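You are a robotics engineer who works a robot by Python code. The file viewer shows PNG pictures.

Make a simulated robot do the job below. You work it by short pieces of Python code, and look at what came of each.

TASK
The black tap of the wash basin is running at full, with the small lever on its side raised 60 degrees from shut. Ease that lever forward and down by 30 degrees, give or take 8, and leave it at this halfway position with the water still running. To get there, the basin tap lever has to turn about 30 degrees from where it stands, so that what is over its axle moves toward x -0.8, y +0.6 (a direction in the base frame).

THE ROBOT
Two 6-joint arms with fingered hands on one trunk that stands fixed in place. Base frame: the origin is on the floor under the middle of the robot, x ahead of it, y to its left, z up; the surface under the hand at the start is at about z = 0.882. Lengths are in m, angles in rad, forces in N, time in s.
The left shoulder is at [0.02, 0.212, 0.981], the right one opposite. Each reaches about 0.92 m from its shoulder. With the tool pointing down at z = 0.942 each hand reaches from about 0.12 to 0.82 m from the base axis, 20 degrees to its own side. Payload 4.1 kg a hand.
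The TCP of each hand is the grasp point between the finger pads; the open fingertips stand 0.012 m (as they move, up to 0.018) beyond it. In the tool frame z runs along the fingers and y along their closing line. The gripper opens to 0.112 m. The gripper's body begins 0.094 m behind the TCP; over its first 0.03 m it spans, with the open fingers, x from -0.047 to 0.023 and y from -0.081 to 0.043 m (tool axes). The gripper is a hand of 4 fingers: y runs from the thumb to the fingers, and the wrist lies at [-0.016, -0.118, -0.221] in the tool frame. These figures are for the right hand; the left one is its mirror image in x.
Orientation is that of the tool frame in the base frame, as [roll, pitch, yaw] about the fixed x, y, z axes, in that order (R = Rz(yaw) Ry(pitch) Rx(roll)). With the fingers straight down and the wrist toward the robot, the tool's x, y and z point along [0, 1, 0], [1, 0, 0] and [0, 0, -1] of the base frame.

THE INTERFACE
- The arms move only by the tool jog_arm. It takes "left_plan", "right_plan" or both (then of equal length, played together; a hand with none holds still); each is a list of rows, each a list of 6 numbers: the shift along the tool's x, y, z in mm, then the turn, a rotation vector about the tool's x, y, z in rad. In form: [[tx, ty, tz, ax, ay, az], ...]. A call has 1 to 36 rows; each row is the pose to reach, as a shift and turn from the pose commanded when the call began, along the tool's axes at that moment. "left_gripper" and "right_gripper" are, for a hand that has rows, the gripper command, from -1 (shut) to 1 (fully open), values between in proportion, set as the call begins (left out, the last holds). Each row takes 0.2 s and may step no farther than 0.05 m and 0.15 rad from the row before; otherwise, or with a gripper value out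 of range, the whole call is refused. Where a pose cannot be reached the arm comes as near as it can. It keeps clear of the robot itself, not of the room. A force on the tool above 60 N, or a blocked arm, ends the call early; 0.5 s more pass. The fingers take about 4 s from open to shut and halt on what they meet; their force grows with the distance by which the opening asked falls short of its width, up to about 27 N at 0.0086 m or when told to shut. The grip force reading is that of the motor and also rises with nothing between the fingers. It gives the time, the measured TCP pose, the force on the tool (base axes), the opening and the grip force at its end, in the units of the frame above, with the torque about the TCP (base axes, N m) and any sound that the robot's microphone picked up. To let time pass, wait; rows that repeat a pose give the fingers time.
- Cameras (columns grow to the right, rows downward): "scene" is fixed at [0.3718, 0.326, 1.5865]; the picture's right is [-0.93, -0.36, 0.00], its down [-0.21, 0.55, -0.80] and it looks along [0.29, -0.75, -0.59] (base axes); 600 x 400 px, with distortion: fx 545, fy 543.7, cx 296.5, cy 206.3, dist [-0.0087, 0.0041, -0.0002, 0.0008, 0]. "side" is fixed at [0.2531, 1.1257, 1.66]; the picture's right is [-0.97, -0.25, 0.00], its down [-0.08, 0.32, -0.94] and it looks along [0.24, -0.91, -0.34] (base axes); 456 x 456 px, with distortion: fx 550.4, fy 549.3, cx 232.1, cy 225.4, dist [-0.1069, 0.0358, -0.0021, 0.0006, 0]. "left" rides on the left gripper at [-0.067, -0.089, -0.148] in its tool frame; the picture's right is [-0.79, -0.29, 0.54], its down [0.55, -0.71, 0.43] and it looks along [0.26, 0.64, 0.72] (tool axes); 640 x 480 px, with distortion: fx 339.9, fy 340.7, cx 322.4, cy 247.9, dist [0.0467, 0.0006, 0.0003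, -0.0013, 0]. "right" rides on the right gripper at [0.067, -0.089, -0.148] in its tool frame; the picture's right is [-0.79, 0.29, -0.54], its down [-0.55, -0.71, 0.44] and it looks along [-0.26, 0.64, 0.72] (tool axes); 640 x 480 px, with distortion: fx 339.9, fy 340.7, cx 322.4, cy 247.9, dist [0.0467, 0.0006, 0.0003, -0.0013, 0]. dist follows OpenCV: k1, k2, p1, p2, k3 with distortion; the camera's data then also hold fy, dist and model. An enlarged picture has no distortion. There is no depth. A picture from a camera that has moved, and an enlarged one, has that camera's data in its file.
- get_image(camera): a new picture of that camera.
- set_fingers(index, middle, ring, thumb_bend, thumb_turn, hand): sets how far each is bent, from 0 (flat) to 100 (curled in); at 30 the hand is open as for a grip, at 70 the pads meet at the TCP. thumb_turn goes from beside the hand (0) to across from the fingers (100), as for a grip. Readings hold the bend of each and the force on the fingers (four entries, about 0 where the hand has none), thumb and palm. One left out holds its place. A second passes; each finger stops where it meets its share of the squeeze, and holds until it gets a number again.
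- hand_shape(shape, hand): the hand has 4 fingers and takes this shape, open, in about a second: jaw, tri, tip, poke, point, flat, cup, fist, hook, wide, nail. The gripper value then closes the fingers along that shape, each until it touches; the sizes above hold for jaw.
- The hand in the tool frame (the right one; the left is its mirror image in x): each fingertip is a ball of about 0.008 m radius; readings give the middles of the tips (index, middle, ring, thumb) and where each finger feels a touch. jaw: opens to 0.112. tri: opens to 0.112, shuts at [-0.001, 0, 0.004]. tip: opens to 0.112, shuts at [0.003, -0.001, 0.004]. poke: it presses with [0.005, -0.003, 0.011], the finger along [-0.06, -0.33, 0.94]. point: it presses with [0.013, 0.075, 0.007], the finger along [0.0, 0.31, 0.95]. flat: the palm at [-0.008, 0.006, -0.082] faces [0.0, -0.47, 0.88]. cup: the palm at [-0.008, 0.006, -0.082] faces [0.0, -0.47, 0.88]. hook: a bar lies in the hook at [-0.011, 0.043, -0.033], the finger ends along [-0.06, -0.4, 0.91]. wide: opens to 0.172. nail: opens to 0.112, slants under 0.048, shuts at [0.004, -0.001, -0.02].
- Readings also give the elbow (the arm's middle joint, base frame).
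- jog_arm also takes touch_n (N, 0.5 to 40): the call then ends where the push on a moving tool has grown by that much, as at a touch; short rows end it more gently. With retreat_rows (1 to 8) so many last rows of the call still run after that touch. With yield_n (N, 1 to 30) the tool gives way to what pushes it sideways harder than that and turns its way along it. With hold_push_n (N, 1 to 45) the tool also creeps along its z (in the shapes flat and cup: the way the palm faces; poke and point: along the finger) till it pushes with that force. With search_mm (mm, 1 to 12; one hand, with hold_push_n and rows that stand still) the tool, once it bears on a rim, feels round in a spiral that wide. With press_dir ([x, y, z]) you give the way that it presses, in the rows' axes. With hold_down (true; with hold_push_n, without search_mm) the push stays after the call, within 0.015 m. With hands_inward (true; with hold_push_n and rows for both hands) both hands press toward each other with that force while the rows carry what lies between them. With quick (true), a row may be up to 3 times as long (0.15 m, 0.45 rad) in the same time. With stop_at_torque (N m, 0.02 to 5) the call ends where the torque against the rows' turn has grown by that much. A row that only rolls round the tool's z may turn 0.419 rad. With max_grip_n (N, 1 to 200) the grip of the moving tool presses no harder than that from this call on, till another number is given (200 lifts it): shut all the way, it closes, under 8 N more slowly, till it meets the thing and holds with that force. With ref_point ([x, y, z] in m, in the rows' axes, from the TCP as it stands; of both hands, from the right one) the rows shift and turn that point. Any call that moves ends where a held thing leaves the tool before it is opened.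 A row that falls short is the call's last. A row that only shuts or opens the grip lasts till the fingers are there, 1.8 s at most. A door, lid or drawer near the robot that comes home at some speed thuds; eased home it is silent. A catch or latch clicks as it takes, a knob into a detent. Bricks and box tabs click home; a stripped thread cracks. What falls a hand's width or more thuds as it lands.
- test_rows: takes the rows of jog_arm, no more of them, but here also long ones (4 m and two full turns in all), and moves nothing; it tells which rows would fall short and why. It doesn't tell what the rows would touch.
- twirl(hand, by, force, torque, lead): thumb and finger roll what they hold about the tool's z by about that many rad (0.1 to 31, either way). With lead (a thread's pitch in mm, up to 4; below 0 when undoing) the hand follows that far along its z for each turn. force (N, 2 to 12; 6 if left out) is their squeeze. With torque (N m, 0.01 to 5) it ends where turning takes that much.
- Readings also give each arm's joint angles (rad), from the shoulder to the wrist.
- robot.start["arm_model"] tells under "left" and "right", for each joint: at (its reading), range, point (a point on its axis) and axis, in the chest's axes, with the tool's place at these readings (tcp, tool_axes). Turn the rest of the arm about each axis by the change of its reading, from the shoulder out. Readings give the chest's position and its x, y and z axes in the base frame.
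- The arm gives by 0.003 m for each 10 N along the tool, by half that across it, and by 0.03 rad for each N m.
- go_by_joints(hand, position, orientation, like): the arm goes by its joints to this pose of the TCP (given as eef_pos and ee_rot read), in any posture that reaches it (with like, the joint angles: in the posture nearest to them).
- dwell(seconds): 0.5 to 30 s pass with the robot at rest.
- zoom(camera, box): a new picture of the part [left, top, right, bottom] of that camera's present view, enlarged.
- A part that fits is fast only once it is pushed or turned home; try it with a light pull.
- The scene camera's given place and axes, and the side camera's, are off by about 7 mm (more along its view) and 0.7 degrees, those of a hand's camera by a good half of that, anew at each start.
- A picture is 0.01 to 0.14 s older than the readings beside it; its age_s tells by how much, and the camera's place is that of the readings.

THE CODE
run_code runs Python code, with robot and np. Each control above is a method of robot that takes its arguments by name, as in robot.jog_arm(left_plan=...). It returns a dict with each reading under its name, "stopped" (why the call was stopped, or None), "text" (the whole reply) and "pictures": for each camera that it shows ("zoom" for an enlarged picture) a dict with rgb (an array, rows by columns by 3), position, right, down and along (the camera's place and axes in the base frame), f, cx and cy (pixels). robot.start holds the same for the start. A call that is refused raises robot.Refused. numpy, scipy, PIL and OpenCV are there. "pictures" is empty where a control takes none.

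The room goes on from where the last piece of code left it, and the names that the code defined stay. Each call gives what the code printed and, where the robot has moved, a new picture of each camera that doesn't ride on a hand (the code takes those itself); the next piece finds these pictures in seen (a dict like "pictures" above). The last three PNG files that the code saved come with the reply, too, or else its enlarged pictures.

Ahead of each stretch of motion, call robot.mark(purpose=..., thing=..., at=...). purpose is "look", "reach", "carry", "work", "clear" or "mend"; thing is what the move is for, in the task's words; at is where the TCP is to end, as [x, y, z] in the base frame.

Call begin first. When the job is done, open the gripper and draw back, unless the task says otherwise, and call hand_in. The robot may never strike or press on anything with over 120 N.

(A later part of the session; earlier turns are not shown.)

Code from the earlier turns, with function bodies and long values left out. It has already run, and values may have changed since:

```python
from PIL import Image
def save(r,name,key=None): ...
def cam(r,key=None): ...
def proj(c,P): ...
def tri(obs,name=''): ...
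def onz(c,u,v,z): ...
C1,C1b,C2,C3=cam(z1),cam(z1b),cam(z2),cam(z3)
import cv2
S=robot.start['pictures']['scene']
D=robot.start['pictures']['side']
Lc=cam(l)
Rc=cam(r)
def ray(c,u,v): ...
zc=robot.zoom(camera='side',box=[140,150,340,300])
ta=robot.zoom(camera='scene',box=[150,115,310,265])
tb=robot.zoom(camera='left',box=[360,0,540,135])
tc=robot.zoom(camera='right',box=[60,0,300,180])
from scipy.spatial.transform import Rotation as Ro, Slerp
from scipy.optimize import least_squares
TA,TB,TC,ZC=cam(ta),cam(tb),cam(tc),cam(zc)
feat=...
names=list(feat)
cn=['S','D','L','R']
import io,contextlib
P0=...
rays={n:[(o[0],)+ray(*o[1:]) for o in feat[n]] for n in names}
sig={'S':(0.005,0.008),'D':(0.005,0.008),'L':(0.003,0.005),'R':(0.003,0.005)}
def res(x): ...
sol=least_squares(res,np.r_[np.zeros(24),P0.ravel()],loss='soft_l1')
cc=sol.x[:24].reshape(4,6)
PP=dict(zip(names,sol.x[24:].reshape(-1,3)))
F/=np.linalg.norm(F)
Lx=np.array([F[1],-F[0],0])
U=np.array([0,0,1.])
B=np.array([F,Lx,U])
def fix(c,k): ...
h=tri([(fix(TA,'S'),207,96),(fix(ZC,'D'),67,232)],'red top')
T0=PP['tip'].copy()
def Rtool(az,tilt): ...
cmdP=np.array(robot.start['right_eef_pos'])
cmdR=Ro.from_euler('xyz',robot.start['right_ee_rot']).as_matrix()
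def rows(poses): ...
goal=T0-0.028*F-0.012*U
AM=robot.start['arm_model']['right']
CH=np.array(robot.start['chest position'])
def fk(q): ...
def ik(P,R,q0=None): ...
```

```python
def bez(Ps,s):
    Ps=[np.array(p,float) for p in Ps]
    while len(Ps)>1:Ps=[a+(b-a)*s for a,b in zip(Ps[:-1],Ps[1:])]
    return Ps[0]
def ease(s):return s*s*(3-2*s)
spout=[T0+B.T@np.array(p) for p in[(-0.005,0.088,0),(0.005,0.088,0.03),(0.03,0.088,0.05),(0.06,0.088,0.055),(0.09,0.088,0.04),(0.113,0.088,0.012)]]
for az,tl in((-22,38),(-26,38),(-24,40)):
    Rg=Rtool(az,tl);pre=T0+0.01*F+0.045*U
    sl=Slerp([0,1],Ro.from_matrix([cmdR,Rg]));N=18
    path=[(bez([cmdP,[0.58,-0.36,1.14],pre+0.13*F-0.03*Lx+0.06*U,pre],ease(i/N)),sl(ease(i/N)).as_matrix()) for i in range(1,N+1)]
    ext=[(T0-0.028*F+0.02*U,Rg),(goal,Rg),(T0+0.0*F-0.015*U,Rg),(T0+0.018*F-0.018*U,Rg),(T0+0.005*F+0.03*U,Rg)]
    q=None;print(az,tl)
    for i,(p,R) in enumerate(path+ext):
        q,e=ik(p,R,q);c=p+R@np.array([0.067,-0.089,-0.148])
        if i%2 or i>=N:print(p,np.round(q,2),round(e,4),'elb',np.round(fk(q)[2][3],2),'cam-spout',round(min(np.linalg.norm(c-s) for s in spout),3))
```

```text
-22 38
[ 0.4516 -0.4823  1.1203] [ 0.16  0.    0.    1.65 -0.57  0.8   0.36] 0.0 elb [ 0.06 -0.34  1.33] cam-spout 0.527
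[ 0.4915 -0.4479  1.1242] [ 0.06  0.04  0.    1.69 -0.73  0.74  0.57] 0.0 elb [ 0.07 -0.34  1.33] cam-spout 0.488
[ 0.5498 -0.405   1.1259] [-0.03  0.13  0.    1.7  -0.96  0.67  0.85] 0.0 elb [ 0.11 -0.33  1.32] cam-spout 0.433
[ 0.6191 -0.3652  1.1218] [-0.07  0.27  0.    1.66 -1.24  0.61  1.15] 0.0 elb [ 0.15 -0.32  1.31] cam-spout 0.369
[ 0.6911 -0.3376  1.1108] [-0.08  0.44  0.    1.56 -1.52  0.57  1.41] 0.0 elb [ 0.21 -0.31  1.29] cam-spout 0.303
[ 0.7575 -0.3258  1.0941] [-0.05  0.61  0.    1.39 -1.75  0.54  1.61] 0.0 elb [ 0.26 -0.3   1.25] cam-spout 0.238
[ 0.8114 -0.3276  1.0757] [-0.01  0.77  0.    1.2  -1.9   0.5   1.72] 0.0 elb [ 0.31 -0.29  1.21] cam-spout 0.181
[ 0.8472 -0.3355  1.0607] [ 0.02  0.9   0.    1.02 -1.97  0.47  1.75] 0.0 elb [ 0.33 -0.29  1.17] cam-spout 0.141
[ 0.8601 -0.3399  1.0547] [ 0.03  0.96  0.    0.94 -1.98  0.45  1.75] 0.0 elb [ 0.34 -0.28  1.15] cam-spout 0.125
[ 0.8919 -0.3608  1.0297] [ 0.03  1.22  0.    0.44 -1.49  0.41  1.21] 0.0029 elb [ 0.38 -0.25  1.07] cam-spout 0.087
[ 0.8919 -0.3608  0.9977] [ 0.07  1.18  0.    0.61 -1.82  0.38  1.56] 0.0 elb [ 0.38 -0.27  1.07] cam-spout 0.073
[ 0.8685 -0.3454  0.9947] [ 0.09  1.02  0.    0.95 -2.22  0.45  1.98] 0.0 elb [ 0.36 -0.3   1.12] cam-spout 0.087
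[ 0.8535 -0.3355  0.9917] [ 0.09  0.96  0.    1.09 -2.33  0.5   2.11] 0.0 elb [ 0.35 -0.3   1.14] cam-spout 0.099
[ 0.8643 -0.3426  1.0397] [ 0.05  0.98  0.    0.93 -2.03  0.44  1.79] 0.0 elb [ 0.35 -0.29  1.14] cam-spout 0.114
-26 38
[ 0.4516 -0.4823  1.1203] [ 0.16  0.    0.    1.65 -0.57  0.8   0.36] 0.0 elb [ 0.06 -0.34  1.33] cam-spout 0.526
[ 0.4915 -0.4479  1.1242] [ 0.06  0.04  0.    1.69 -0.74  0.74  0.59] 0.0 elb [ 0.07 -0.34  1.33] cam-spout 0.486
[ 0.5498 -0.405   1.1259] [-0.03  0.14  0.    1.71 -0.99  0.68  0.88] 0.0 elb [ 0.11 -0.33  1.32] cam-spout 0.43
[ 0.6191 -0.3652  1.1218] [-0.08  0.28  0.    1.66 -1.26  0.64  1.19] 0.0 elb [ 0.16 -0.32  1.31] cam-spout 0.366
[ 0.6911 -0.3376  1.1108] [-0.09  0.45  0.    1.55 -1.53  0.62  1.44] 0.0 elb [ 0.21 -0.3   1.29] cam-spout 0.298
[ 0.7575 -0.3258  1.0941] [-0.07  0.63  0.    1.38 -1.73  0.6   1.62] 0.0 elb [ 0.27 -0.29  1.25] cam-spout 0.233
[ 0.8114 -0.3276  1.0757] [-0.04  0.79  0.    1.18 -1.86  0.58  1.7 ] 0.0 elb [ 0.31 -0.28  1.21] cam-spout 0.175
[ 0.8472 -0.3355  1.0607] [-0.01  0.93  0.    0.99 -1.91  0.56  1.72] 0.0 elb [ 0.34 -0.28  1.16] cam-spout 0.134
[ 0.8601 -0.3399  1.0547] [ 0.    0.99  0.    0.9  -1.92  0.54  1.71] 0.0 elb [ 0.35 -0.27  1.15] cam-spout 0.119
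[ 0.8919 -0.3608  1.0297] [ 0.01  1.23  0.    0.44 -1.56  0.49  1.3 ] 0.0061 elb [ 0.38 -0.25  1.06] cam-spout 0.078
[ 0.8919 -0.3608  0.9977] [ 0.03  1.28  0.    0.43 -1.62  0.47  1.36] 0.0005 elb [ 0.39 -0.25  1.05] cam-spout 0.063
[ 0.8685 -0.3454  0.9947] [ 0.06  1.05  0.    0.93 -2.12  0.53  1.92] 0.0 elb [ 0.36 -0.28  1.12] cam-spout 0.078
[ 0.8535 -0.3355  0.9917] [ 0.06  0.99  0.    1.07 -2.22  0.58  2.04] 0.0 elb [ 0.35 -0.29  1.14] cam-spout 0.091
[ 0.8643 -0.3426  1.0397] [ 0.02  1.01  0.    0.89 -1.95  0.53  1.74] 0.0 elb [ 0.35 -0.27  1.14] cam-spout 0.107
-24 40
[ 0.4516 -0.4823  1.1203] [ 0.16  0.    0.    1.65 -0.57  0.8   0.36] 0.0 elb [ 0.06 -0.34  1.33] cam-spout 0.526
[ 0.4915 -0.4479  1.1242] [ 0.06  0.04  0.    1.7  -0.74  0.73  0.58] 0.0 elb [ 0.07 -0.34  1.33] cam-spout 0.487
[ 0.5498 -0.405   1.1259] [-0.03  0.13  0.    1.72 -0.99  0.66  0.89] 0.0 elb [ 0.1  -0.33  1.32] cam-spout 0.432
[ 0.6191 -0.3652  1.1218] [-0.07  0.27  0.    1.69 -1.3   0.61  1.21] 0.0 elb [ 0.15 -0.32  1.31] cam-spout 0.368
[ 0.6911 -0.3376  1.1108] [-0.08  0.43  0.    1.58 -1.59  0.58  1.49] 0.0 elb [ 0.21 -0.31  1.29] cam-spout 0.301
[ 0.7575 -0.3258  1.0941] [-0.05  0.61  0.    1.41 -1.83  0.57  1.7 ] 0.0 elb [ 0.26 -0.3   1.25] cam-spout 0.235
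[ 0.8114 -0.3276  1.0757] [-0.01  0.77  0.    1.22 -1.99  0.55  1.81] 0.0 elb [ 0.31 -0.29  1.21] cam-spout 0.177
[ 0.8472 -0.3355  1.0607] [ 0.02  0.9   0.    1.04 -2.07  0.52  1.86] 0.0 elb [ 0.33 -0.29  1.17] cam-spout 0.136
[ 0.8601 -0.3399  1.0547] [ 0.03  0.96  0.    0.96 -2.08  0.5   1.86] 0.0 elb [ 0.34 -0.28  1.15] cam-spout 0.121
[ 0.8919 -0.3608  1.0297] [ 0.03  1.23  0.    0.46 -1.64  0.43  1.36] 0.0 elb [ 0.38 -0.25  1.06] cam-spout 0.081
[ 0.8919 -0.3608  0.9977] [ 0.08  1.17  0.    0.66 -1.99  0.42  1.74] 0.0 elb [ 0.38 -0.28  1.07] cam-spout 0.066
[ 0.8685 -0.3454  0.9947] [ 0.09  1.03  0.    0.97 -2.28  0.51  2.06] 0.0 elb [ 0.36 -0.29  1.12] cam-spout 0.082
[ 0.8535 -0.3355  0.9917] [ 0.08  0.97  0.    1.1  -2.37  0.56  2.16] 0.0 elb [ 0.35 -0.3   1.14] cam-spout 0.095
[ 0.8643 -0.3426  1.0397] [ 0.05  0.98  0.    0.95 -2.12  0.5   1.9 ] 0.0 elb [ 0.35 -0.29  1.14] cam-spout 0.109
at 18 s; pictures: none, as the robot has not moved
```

```python
Rg=Rtool(-20,41);pre=T0+0.01*F+0.04*U
sl=Slerp([0,1],Ro.from_matrix([cmdR,Rg]));N=18
path=[(bez([cmdP,[0.58,-0.36,1.14],pre+0.13*F-0.03*Lx+0.06*U,pre],ease(i/N)),sl(ease(i/N)).as_matrix()) for i in range(1,N+1)]
t=robot.test_rows(right_plan=rows(path+[(T0-0.03*F+0.02*U,Rg),(T0-0.03*F-0.012*U,Rg)]))['text'];print(t)
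def move(path,**k):
    global cmdP,cmdR,last
    last=robot.jog_arm(right_plan=rows(path),**k)
    if last['stopped'] is None: cmdP,cmdR=path[-1]
    else: cmdP=np.array(last['right_eef_pos']);cmdR=Ro.from_euler('xyz',last['right_ee_rot']).as_matrix()
    print('\n'.join(x for x in last['text'].split('\n') if not x.startswith(('left','chest'))));return last
if t.startswith('every row'):
    robot.mark(purpose='reach',thing='basin tap lever',at=[float(v) for v in pre])
    sf=robot.set_fingers(index=77,middle=77,ring=77,thumb_bend=20,hand='right');print(sf['right_fingertips'],sf['right_bend'])
    move(path)
    r2=robot.get_image(camera='right');save(r2,'a.png')
    s2=robot.zoom(camera='scene',box=[90,120,270,270]);save(s2,'b.png')
    l2=robot.zoom(camera='left',box=[285,0,465,135]);save(l2,'c.png')
```

```text
every row is in reach
right fingertips at the last pose, as now bent (base frame): [[0.944, -0.368, 1.036], [0.937, -0.39, 1.037], [0.927, -0.411, 1.04], [0.849, -0.346, 0.954]]
[[0.0082, 0.0194, 0.0072], [-0.0108, 0.0204, 0.0025], [-0.0298, 0.0142, -0.0017], [-0.0015, -0.0732, -0.0007]] [60.0, 62.0, 66.0, 27.0, 98.0]
t: 26.9
right_eef_pos: [0.859, -0.341, 1.0497]
right_ee_rot: [2.426, 0.001, 1.227]
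right_contact_force: [-0.1, -0.4, 0.5]
right_ft_torque: [-0.03, 0.01, -0.02]
right_finger_gap: 0.0527
right_grip_force: 0.1
right_shape: fingers
right_bend: [77.0, 77.0, 77.0, 26.0, 99.0]
right_finger forces: [0.0, 0.1, 0.1, 0.0, 0.0, 0.0]
right_fingertips: [[0.0055, -0.007, -0.0053], [-0.0109, -0.0061, -0.0049], [-0.0278, -0.0062, -0.0097], [-0.0015, -0.0732, -0.0007]]
right_joint angles: [0.077, 0.93, 0.0, 1.007, -2.271, 0.419, 2.012]
right_elbow: [0.3362, -0.3045, 1.1545]
right joints allow a turn about the tool's z of: [0.524, -0.349]
a.png {'position': array([ 0.7275, -0.2224,  1.1024]), 'right': array([-0.3971, -0.6988,  0.595 ]), 'down': array([-0.4236, -0.4356, -0.7943]), 'along': array([ 0.8142, -0.5674, -0.1229]), 'f': 339.9, 'cx': 322.4, 'cy': 247.9, 'fy': 340.7, 'dist': array([ 0.0467,  0.0006,  0.0003, -0.0013,  0.    ]), 'model': 'radial', 'age_s': 0.033, 'rgb': (480, 640, 3)}
b.png {'position': array([0.3718, 0.326 , 1.5865]), 'right': array([-0.934 , -0.3574,  0.    ]), 'down': array([-0.2123,  0.5549, -0.8043]), 'along': array([ 0.2874, -0.7512, -0.5942]), 'f': 1431.5, 'cx': 606.5, 'cy': 227.5, 'age_s': 0.105, 'rgb': (396, 600, 3)}
c.png {'position': array([ 0.285 , -0.0153,  1.3571]), 'right': array([-0.5582, -0.6314, -0.5383]), 'down': array([-0.4553,  0.7754, -0.4376]), 'along': array([ 0.6936,  0.0009, -0.7203]), 'f': 1220.8, 'cx': 133.3, 'cy': 871.8, 'age_s': 0.026, 'rgb': (480, 640, 3)}
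at 27 s; pictures: scene, side, a.png, b.png, c.png
```

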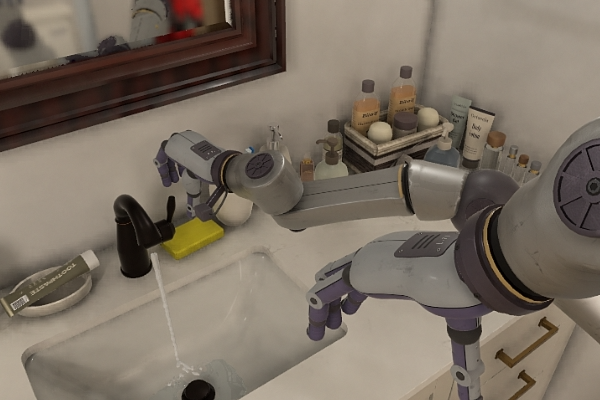

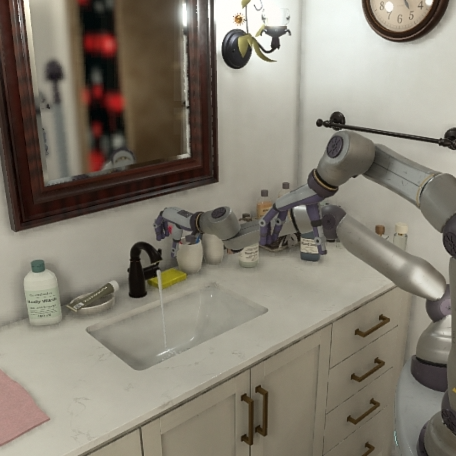

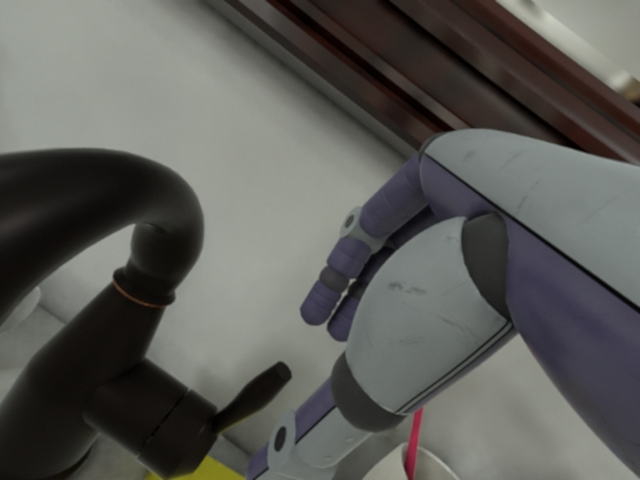

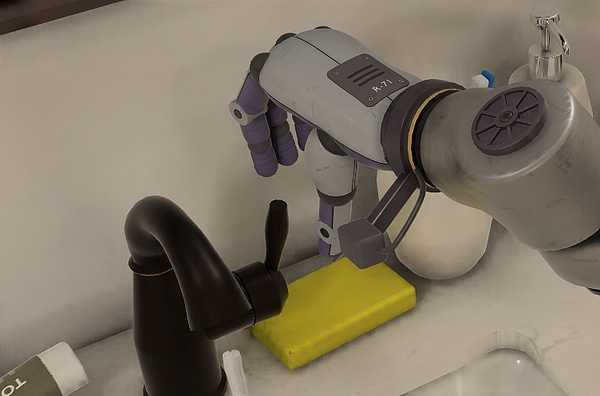

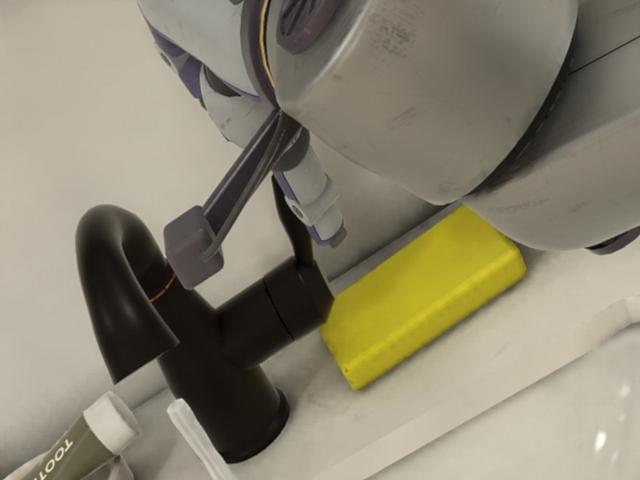

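```python
r3=robot.zoom(camera='right',box=[90,260,380,480]);s3=robot.zoom(camera='scene',box=[130,160,225,255]);d3=robot.zoom(camera='side',box=[120,205,205,290])
def bright(r,name,k=2,marks=()):
    a=np.asarray(cam(r)['rgb']).astype(float)
    a=np.clip((a/170)**0.65*255,0,255).astype('uint8')
    a=cv2.resize(a,None,fx=k,fy=k,interpolation=cv2.INTER_CUBIC)
    for (u,v),rad in marks:cv2.circle(a,(int(u*k),int(v*k)),max(2,int(rad*k)),(0,255,0),1)
    Image.fromarray(a).save(name)
def tipsW(r):
    R=Ro.from_euler('xyz',r['right_ee_rot']).as_matrix();return np.array(r['right_eef_pos'])+np.array(r['right_fingertips'])@R.T
tw=tipsW(last);print((tw-T0)@B.T)
for rr,k,n in((r3,'R','a.png'),(s3,'S','b.png'),(d3,'D','c.png')):
    c=cam(rr) if k=='R' else fix(cam(rr),k)
    m=[(proj(c,p),0.008*c['f']/((p-c['position'])@c['along'])) for p in tw]+[(proj(c,PP[x]),0) for x in('tip','root','ring')]
    print(k,m);bright(rr,n,2,m)
```

```text
[[ 0.0201  0.0017  0.0394]
 [ 0.0153 -0.014   0.0397]
 [ 0.0145 -0.0312  0.0433]
 [ 0.0641 -0.0162 -0.0075]]
R [(array([490.1051, 139.5012]), np.float64(35.502309907037734)), (array([546.8285, 171.7009]), np.float64(34.471166635585135)), (array([615.0366, 202.1231]), np.float64(34.304338529573656)), (array([394.7934, 486.4875]), np.float64(45.417134315148296)), (array([411.0987, 234.8337]), 0), (array([264.8645, 352.1664]), 0), (array([118.1063,  65.6252]), 0)]
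S [(array([280.2392, 104.404 ]), np.float64(19.042268985694005)), (array([309.2024,  86.4874]), np.float64(18.83755360052422)), (array([343.9215,  65.5862]), np.float64(18.710701770683848)), (array([379.1785, 229.6231]), np.float64(18.887917736501784)), (array([275.7356, 156.5505]), 0), (array([265.3048, 258.0221]), 0), (array([ 81.0458, 245.806 ]), 0)]
D [(array([229.6511, 183.6229]), np.float64(13.945652819906748)), (array([247.1478, 174.2312]), np.float64(13.837464256528403)), (array([270.1864, 160.9149]), np.float64(13.754588121230764)), (array([303.7635, 272.9028]), np.float64(13.974363888697887)), (array([215.0299, 236.5588]), 0), (array([200.4989, 323.3169]), 0), (array([ 80.6638, 295.2467]), 0)]
at 31 s; pictures: a.png, b.png, c.png
```

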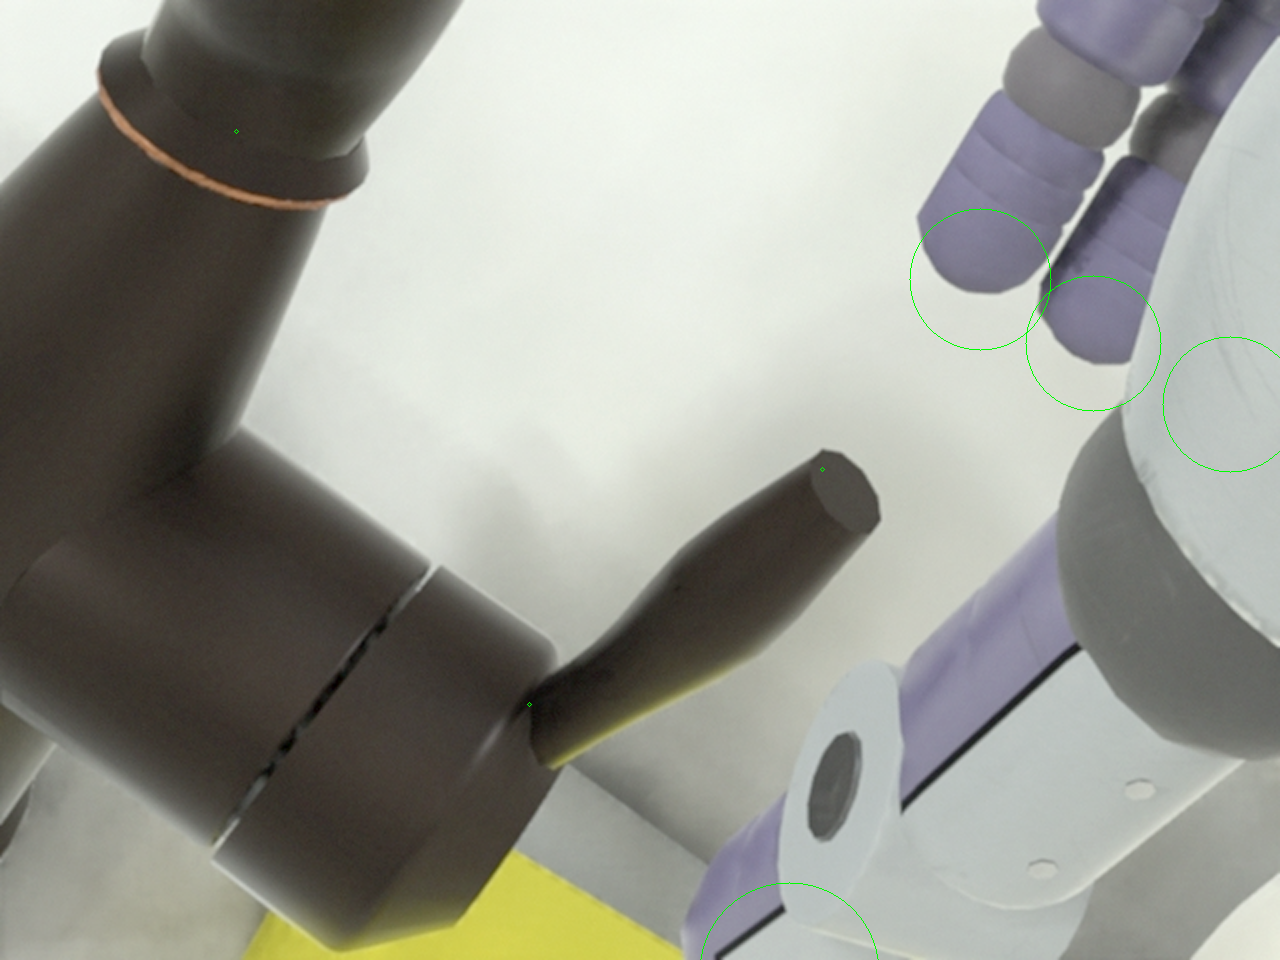

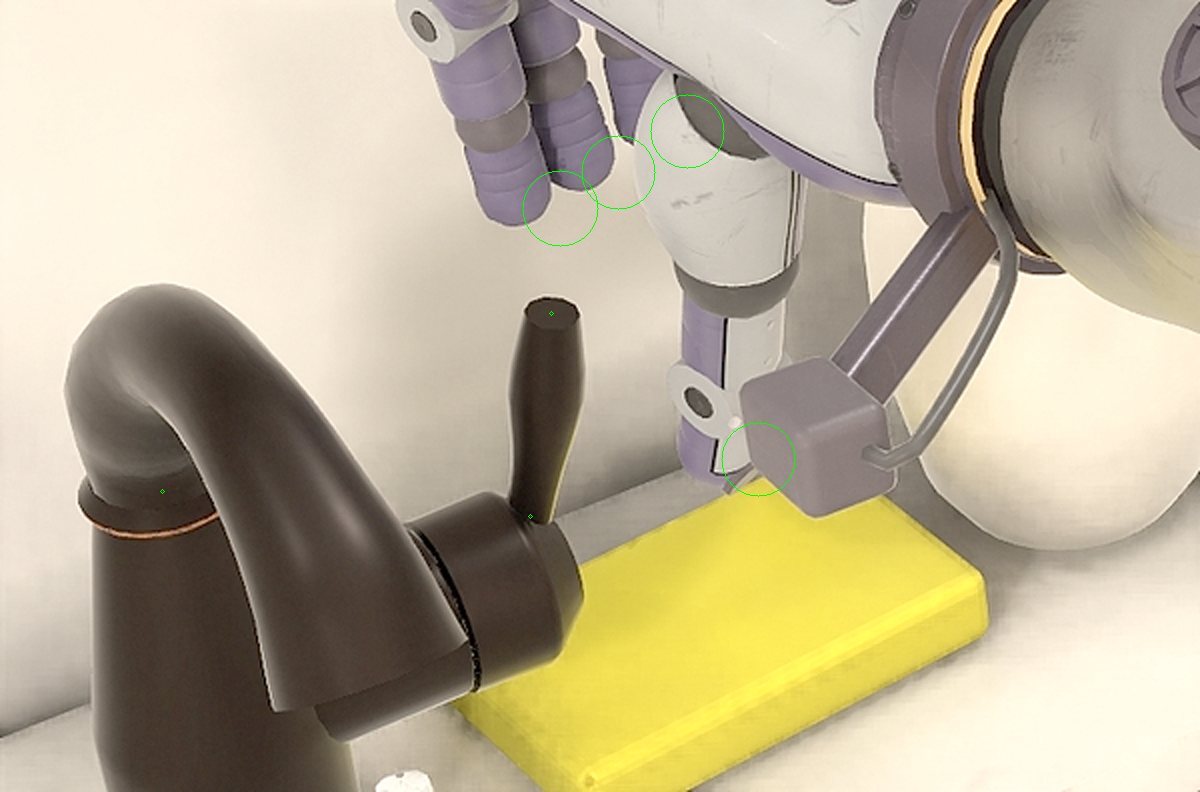

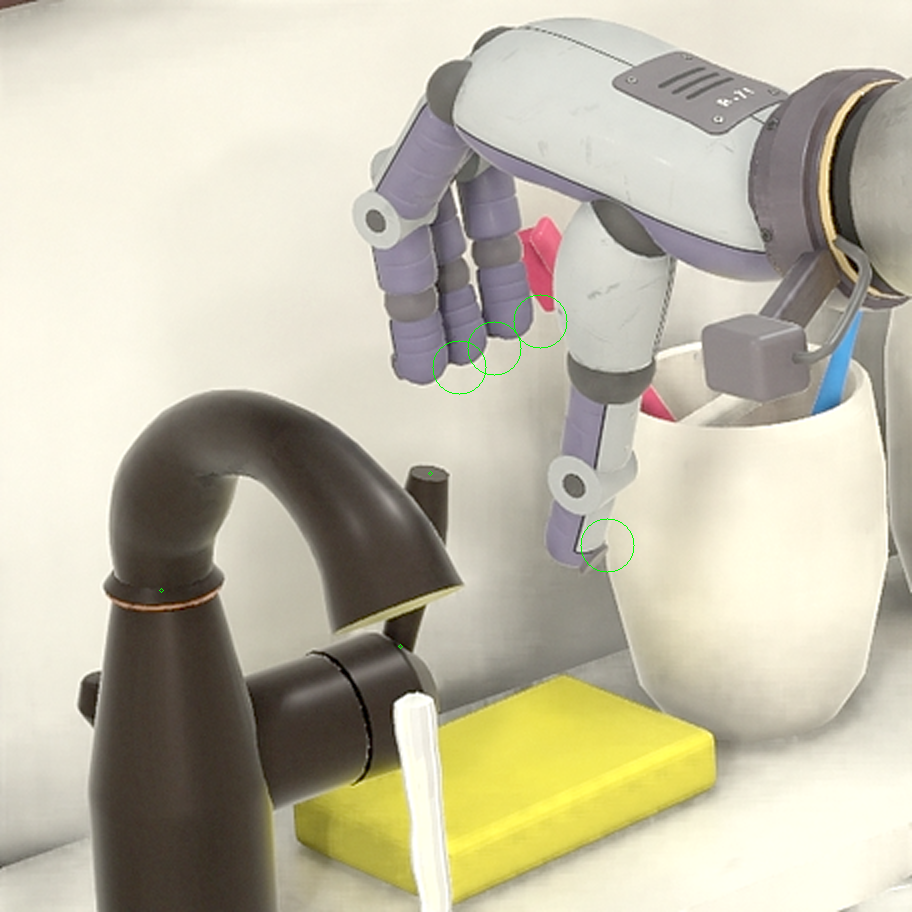

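```python
R3,S3,D3=cam(r3),cam(s3),cam(d3)
feat['tip'].append(('R2',R3,422.5,246));feat['root'].append(('R2',R3,275,357));feat['ring'].append(('R2',R3,112,70))
feat['seam']=[('L',C3,379.5,234),('D',C2,235,239),('R2',R3,162.5,356)]
feat['f0']=[('R2',R3,494,113),('S',S3,257,94.5),('D',D3,209,179)]
feat['f1']=[('R2',R3,554,149),('S',S3,289.5,77.5),('D',D3,230,169.5)]
feat['f3']=[('S',S3,357,223.5),('D',D3,287,271.5),('L',cam(l2),326,228)]
names=list(feat);cn=['S','D','L','R','R2'];sig['R2']=(0.003,0.005)
with contextlib.redirect_stdout(io.StringIO()):
    P0=np.array([tri([o[1:] for o in feat[n]]) for n in names])
rays={n:[(o[0],)+ray(*o[1:]) for o in feat[n]] for n in names}
Ma=np.array([Rc[a] for a in('right','down','along')]);Mb=np.array([R3[a] for a in('right','down','along')])
def res(x):
    c=x[:30].reshape(5,6);P=x[30:].reshape(-1,3);o=[]
    for i,n in enumerate(names):
        for k,oo,d in rays[n]:
            j=cn.index(k);v=P[i]-oo-c[j,:3];dist=np.linalg.norm(v);v/=dist
            o+=list((v-Ro.from_rotvec(c[j,3:]).apply(d))*dist/(0.0004 if n in('tip','f0','f1','seam') else 0.001))
        if n in('sp1','sp3','base'):o.append((P[i,2]-0.883)/0.003)
        if n in('f0','f1','f3'):o+=list((P[i]-tw[int(n[1])])/0.003)
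    for j,k in enumerate(cn):o+=list(c[j,:3]/sig[k][0])+list(c[j,3:]/sig[k][1])
    o+=list((Ma@c[3,:3]-Mb@c[4,:3])/0.002)+list((Ma@c[3,3:]-Mb@c[4,3:])/0.003)
    return np.array(o)
sol=least_squares(res,np.r_[np.zeros(30),P0.ravel()],loss='soft_l1')
cc=sol.x[:30].reshape(5,6);PP=dict(zip(names,sol.x[30:].reshape(-1,3)));print(cc,sol.cost)
for n in names:print(n,PP[n],B@(PP[n]-PP['tip']))
print((tw-PP['tip'])@B.T)
print('cam',B@(R3['position']-PP['tip']))
```

```text
[[-0.0003 -0.002  -0.0018  0.0013  0.007  -0.0066]
 [-0.0021  0.0007 -0.002   0.005   0.0006 -0.0039]
 [ 0.002   0.0006 -0.0016  0.0007  0.0012  0.0069]
 [-0.0045 -0.0008 -0.0039  0.0004  0.01   -0.0005]
 [ 0.     -0.0012 -0.0028  0.0008  0.0072 -0.0019]] 21.670320872333356
tip [ 0.8589 -0.3445  1.0097] [0. 0. 0.]
root [ 0.8677 -0.3365  0.9576] [-0.003   0.0115 -0.0521]
sp1 [ 0.8481 -0.3159  0.8855] [ 0.0247  0.0179 -0.1241]
sp2 [ 0.8576 -0.4429  0.9017] [-0.053  -0.0829 -0.108 ]
sp3 [ 0.7982 -0.4128  0.8862] [ 0.0131 -0.0905 -0.1235]
water [ 0.8098 -0.2069  1.0037] [ 0.1167  0.0878 -0.006 ]
redneck [ 0.8485 -0.4507  1.0253] [-0.0497 -0.0944  0.0156]
bluetop [ 0.7566 -0.4721  1.0653] [ 0.0152 -0.1628  0.0556]
bar [ 0.8127 -0.4409  0.9917] [-0.0144 -0.1059 -0.018 ]
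ring [ 0.9116 -0.2733  0.9966] [-0.0049  0.0885 -0.0131]
base [ 0.911  -0.2734  0.8816] [-0.0044  0.088  -0.1281]
disp [ 0.7519 -0.5659  1.0656] [-0.0324 -0.2438  0.0559]
mirL [ 1.1475 -0.0321  1.1561] [-0.0692  0.4196  0.1464]
drain [ 0.7294 -0.1549  0.7458] [ 0.2124  0.0871 -0.2639]
seam [ 0.8804 -0.316   0.9419] [-0.0023  0.0356 -0.0678]
f0 [ 0.8556 -0.3334  1.05  ] [0.0088 0.0074 0.0403]
f1 [ 0.8487 -0.3486  1.0509] [ 0.0063 -0.009   0.0412]
f3 [ 0.8068 -0.3222  1.0027] [ 0.0557 -0.01   -0.007 ]
[[ 0.0116  0.0062  0.0394]
 [ 0.0068 -0.0095  0.0397]
 [ 0.006  -0.0267  0.0433]
 [ 0.0556 -0.0117 -0.0075]]
cam [0.177  0.0295 0.0927]
at 31 s; pictures: none, as the robot has not moved
```

```python
T=PP['tip'].copy()
AX=T+B.T@np.array([-0.003,0,-0.068])
off=(PP['f0']+PP['f1'])/2-cmdP      # fingertip pair relative to commanded TCP
def tcp_for(f,lat,u):return T+B.T@np.array([f,lat,u])-off
end=tcp_for(-0.023,0.002,-0.013)
ctrl=[cmdP,tcp_for(-0.028,0.002,0.034),tcp_for(-0.030,0.002,0.020),end]
N=10
path=[(bez(ctrl,i/N),Rg) for i in range(1,N+1)]
print(np.array([B@(p+off-T) for p,_ in path]))
t=robot.test_rows(right_plan=rows(path))['text'];print(t)
if t.startswith('every row'):
    robot.mark(purpose='reach',thing='basin tap lever',at=[float(v) for v in end])
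    move(path,touch_n=5)
    r4=robot.zoom(camera='right',box=[120,200,440,440]);s4=robot.zoom(camera='scene',box=[130,160,225,255]);d4=robot.zoom(camera='side',box=[120,205,205,290])
    bright(r4,'a.png');bright(s4,'b.png',2,[(proj(fix(cam(s4),'S'),T),0)]);bright(d4,'c.png')
```

```text
[[-0.0021 -0.      0.0385]
 [-0.0099  0.0006  0.0357]
 [-0.016   0.001   0.0324]
 [-0.0206  0.0014  0.0284]
 [-0.0237  0.0017  0.0237]
 [-0.0255  0.0018  0.0182]
 [-0.0262  0.0019  0.0119]
 [-0.0259  0.002   0.0046]
 [-0.0248  0.002  -0.0037]
 [-0.023   0.002  -0.013 ]]
every row is in reach
right fingertips at the last pose, as now bent (base frame): [[0.881, -0.346, 0.996], [0.876, -0.362, 0.996], [0.867, -0.377, 0.999], [0.834, -0.337, 0.949]]
t: 37.6
right_eef_pos: [0.8859, -0.3566, 0.9948]
right_ee_rot: [2.425, 0.002, 1.224]
right_contact_force: [0.7, 0.6, -0.5]
right_ft_torque: [0.01, -0.02, 0.01]
right_finger_gap: 0.0526
right_grip_force: 0.0
right_shape: fingers
right_bend: [77.0, 77.0, 77.0, 26.0, 99.0]
right_finger forces: [0.0, 0.0, 0.0, 0.0, 0.0, 0.0]
right_fingertips: [[0.0055, -0.007, -0.0053], [-0.0109, -0.0061, -0.0049], [-0.0278, -0.0062, -0.0097], [-0.0015, -0.0732, -0.0007]]
right_joint angles: [0.124, 1.101, 0.0, 0.792, -2.276, 0.358, 2.0]
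right_elbow: [0.3657, -0.3, 1.0948]
right joints allow a turn about the tool's z of: [0.349, -0.524]
at 38 s; pictures: scene, side, a.png, b.png, c.png
```

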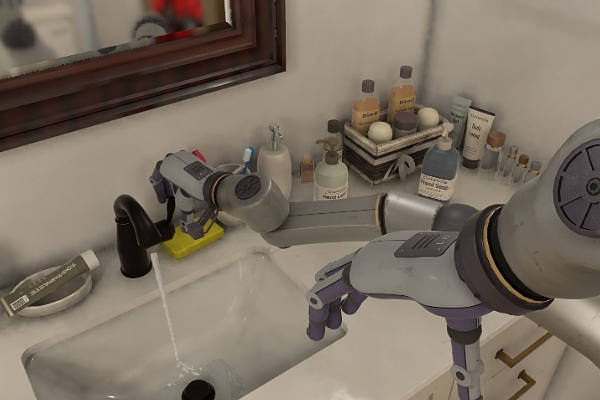

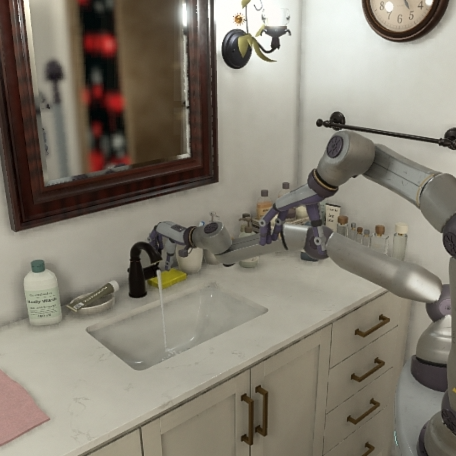

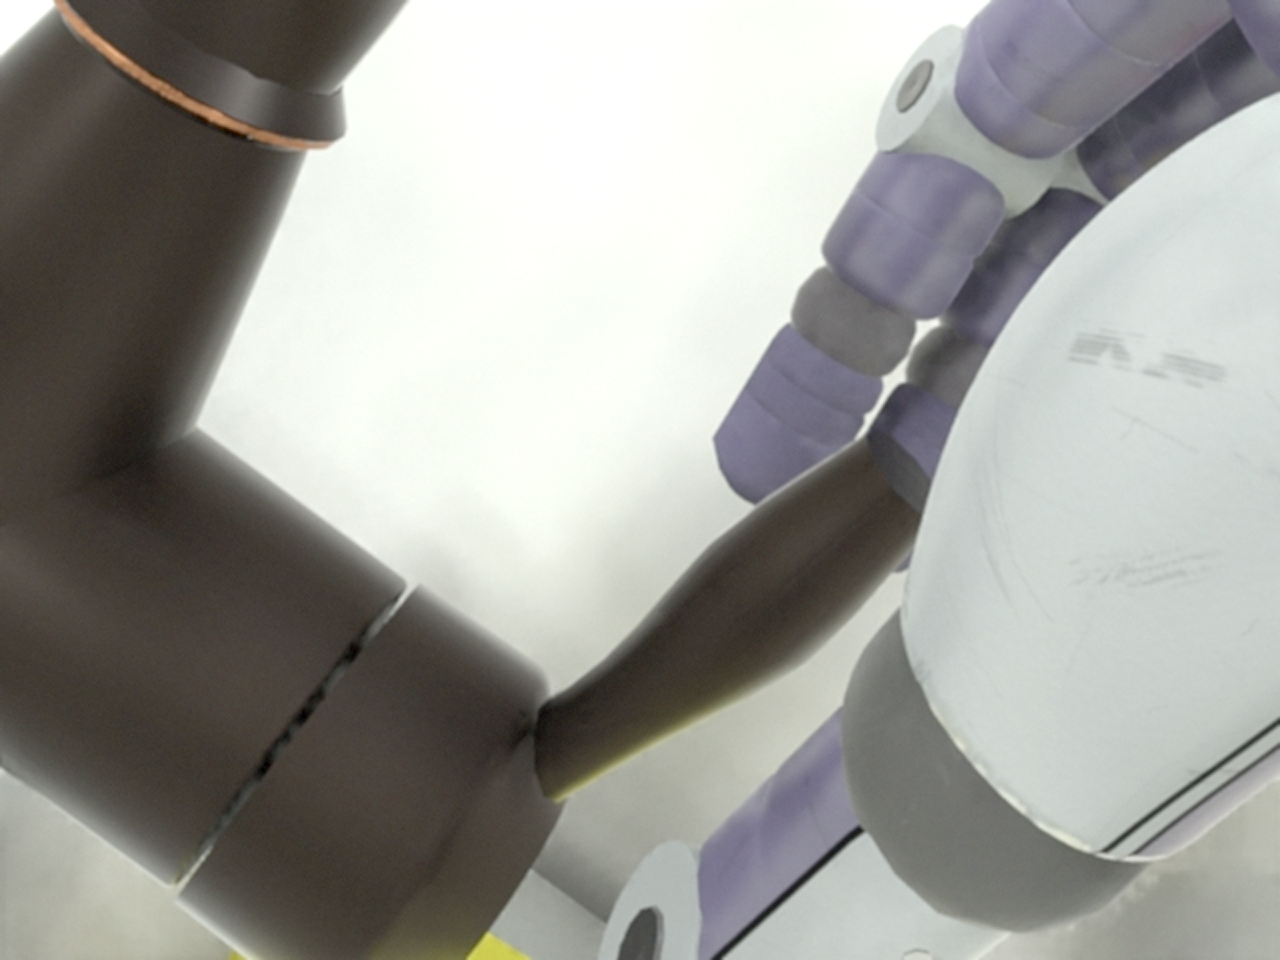

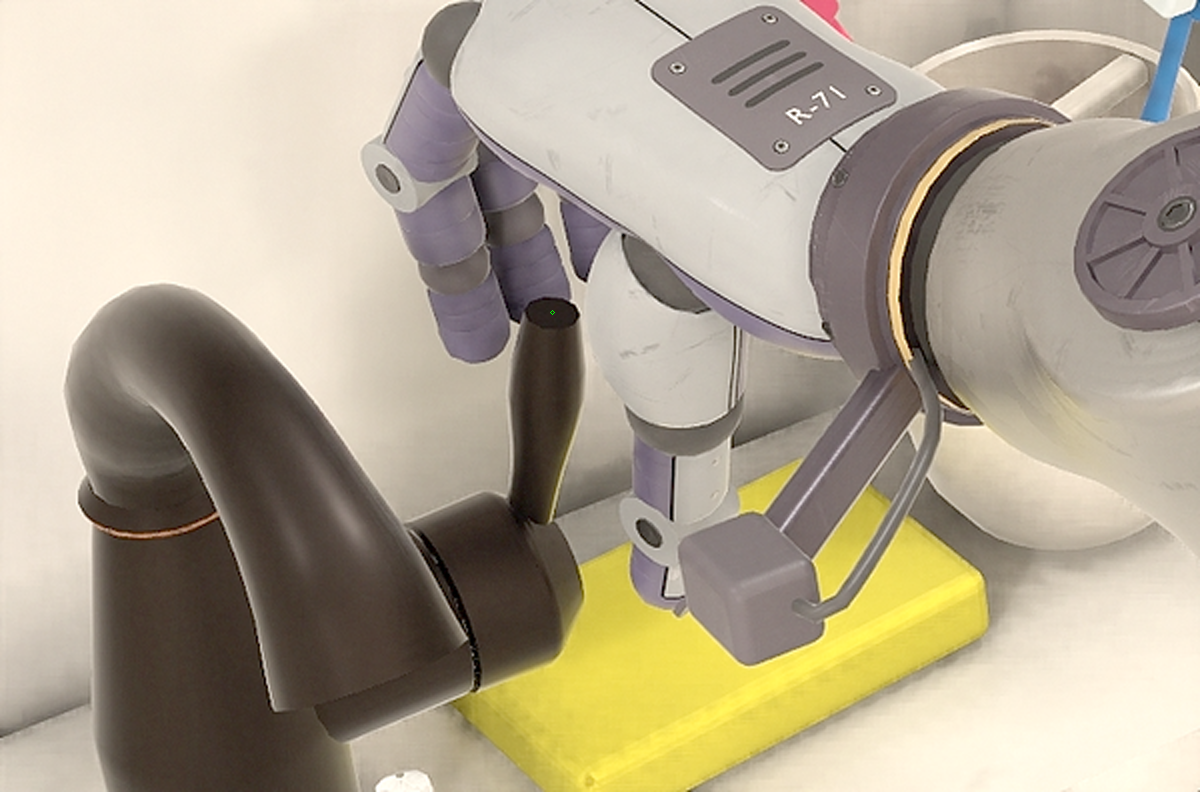

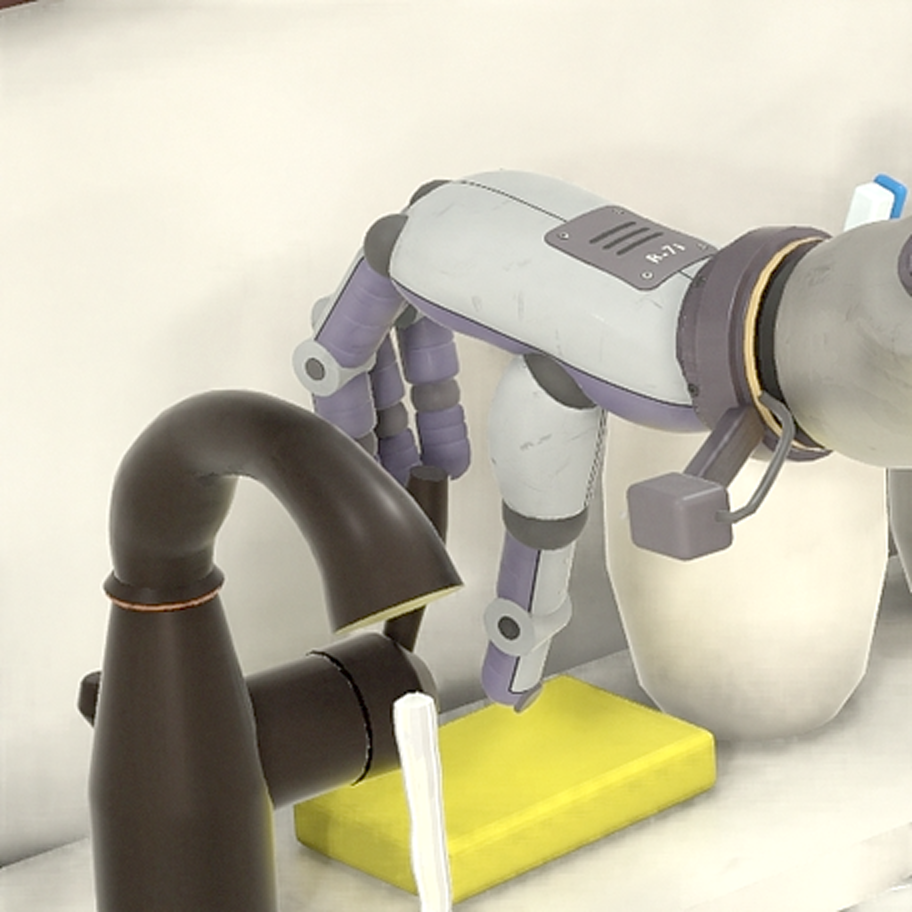

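```python
def arc(th,r=0.0545,d=0.0133):
    th=np.radians(th);return tcp_for(-0.003+r*np.sin(th)-d*np.cos(th),0.002,-0.068+r*np.cos(th)+d*np.sin(th))
path=[(cmdP+(arc(2.5)-cmdP)*s,Rg) for s in(1/3,2/3,1)]+[(arc(2.5+a),Rg) for a in np.linspace(3,30,10)]
robot.mark(purpose='work',thing='basin tap lever',at=[float(v) for v in path[-1][0]])
move(path,touch_n=18)
def tip_at(a):return AX+Ro.from_rotvec(np.cross(U,F)*np.radians(a)).apply(T-AX)
def look():
    global r5,s5,d5
    r5=robot.zoom(camera='right',box=[120,200,440,440]);s5=robot.zoom(camera='scene',box=[130,170,225,265]);d5=robot.zoom(camera='side',box=[120,215,205,300])
    for rr,k,n in((r5,'R2','a.png'),(s5,'S','b.png'),(d5,'D','c.png')):
        m=[(proj(fix(cam(rr),k),tip_at(a)),1.5) for a in(0,10,20,30,40)];print(k,[np.round(2*x[0]) for x in m]);bright(rr,n,2,m)
look()
```

```text
t: 40.9
right_eef_pos: [0.8557, -0.3335, 0.9947]
right_ee_rot: [2.425, 0.002, 1.224]
right_contact_force: [0.1, 0.2, -0.2]
right_ft_torque: [-0.01, 0.01, -0.01]
right_finger_gap: 0.0556
right_grip_force: 0.0
right_shape: fingers
right_bend: [76.0, 76.0, 77.0, 26.0, 99.0]
right_finger forces: [0.2, 0.1, 0.0, 0.1, 0.1, 0.1]
right_fingertips: [[0.0062, -0.0031, -0.0034], [-0.0107, -0.0042, -0.0052], [-0.0278, -0.0062, -0.0097], [-0.0015, -0.0732, -0.0007]]
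right_joint angles: [0.115, 0.956, 0.0, 1.103, -2.512, 0.487, 2.262]
right_elbow: [0.3426, -0.3109, 1.1405]
right joints allow a turn about the tool's z of: [0.698, -0.175]
R2 [array([911., 373.]), array([906., 405.]), array([889., 454.]), array([860., 519.]), array([818., 602.])]
S [array([552., 230.]), array([577., 262.]), array([603., 300.]), array([628., 345.]), array([652., 393.])]
D [array([430., 365.]), array([453., 382.]), array([477., 404.]), array([499., 432.]), array([519., 465.])]
at 41 s; pictures: scene, side, a.png, b.png, c.png
```

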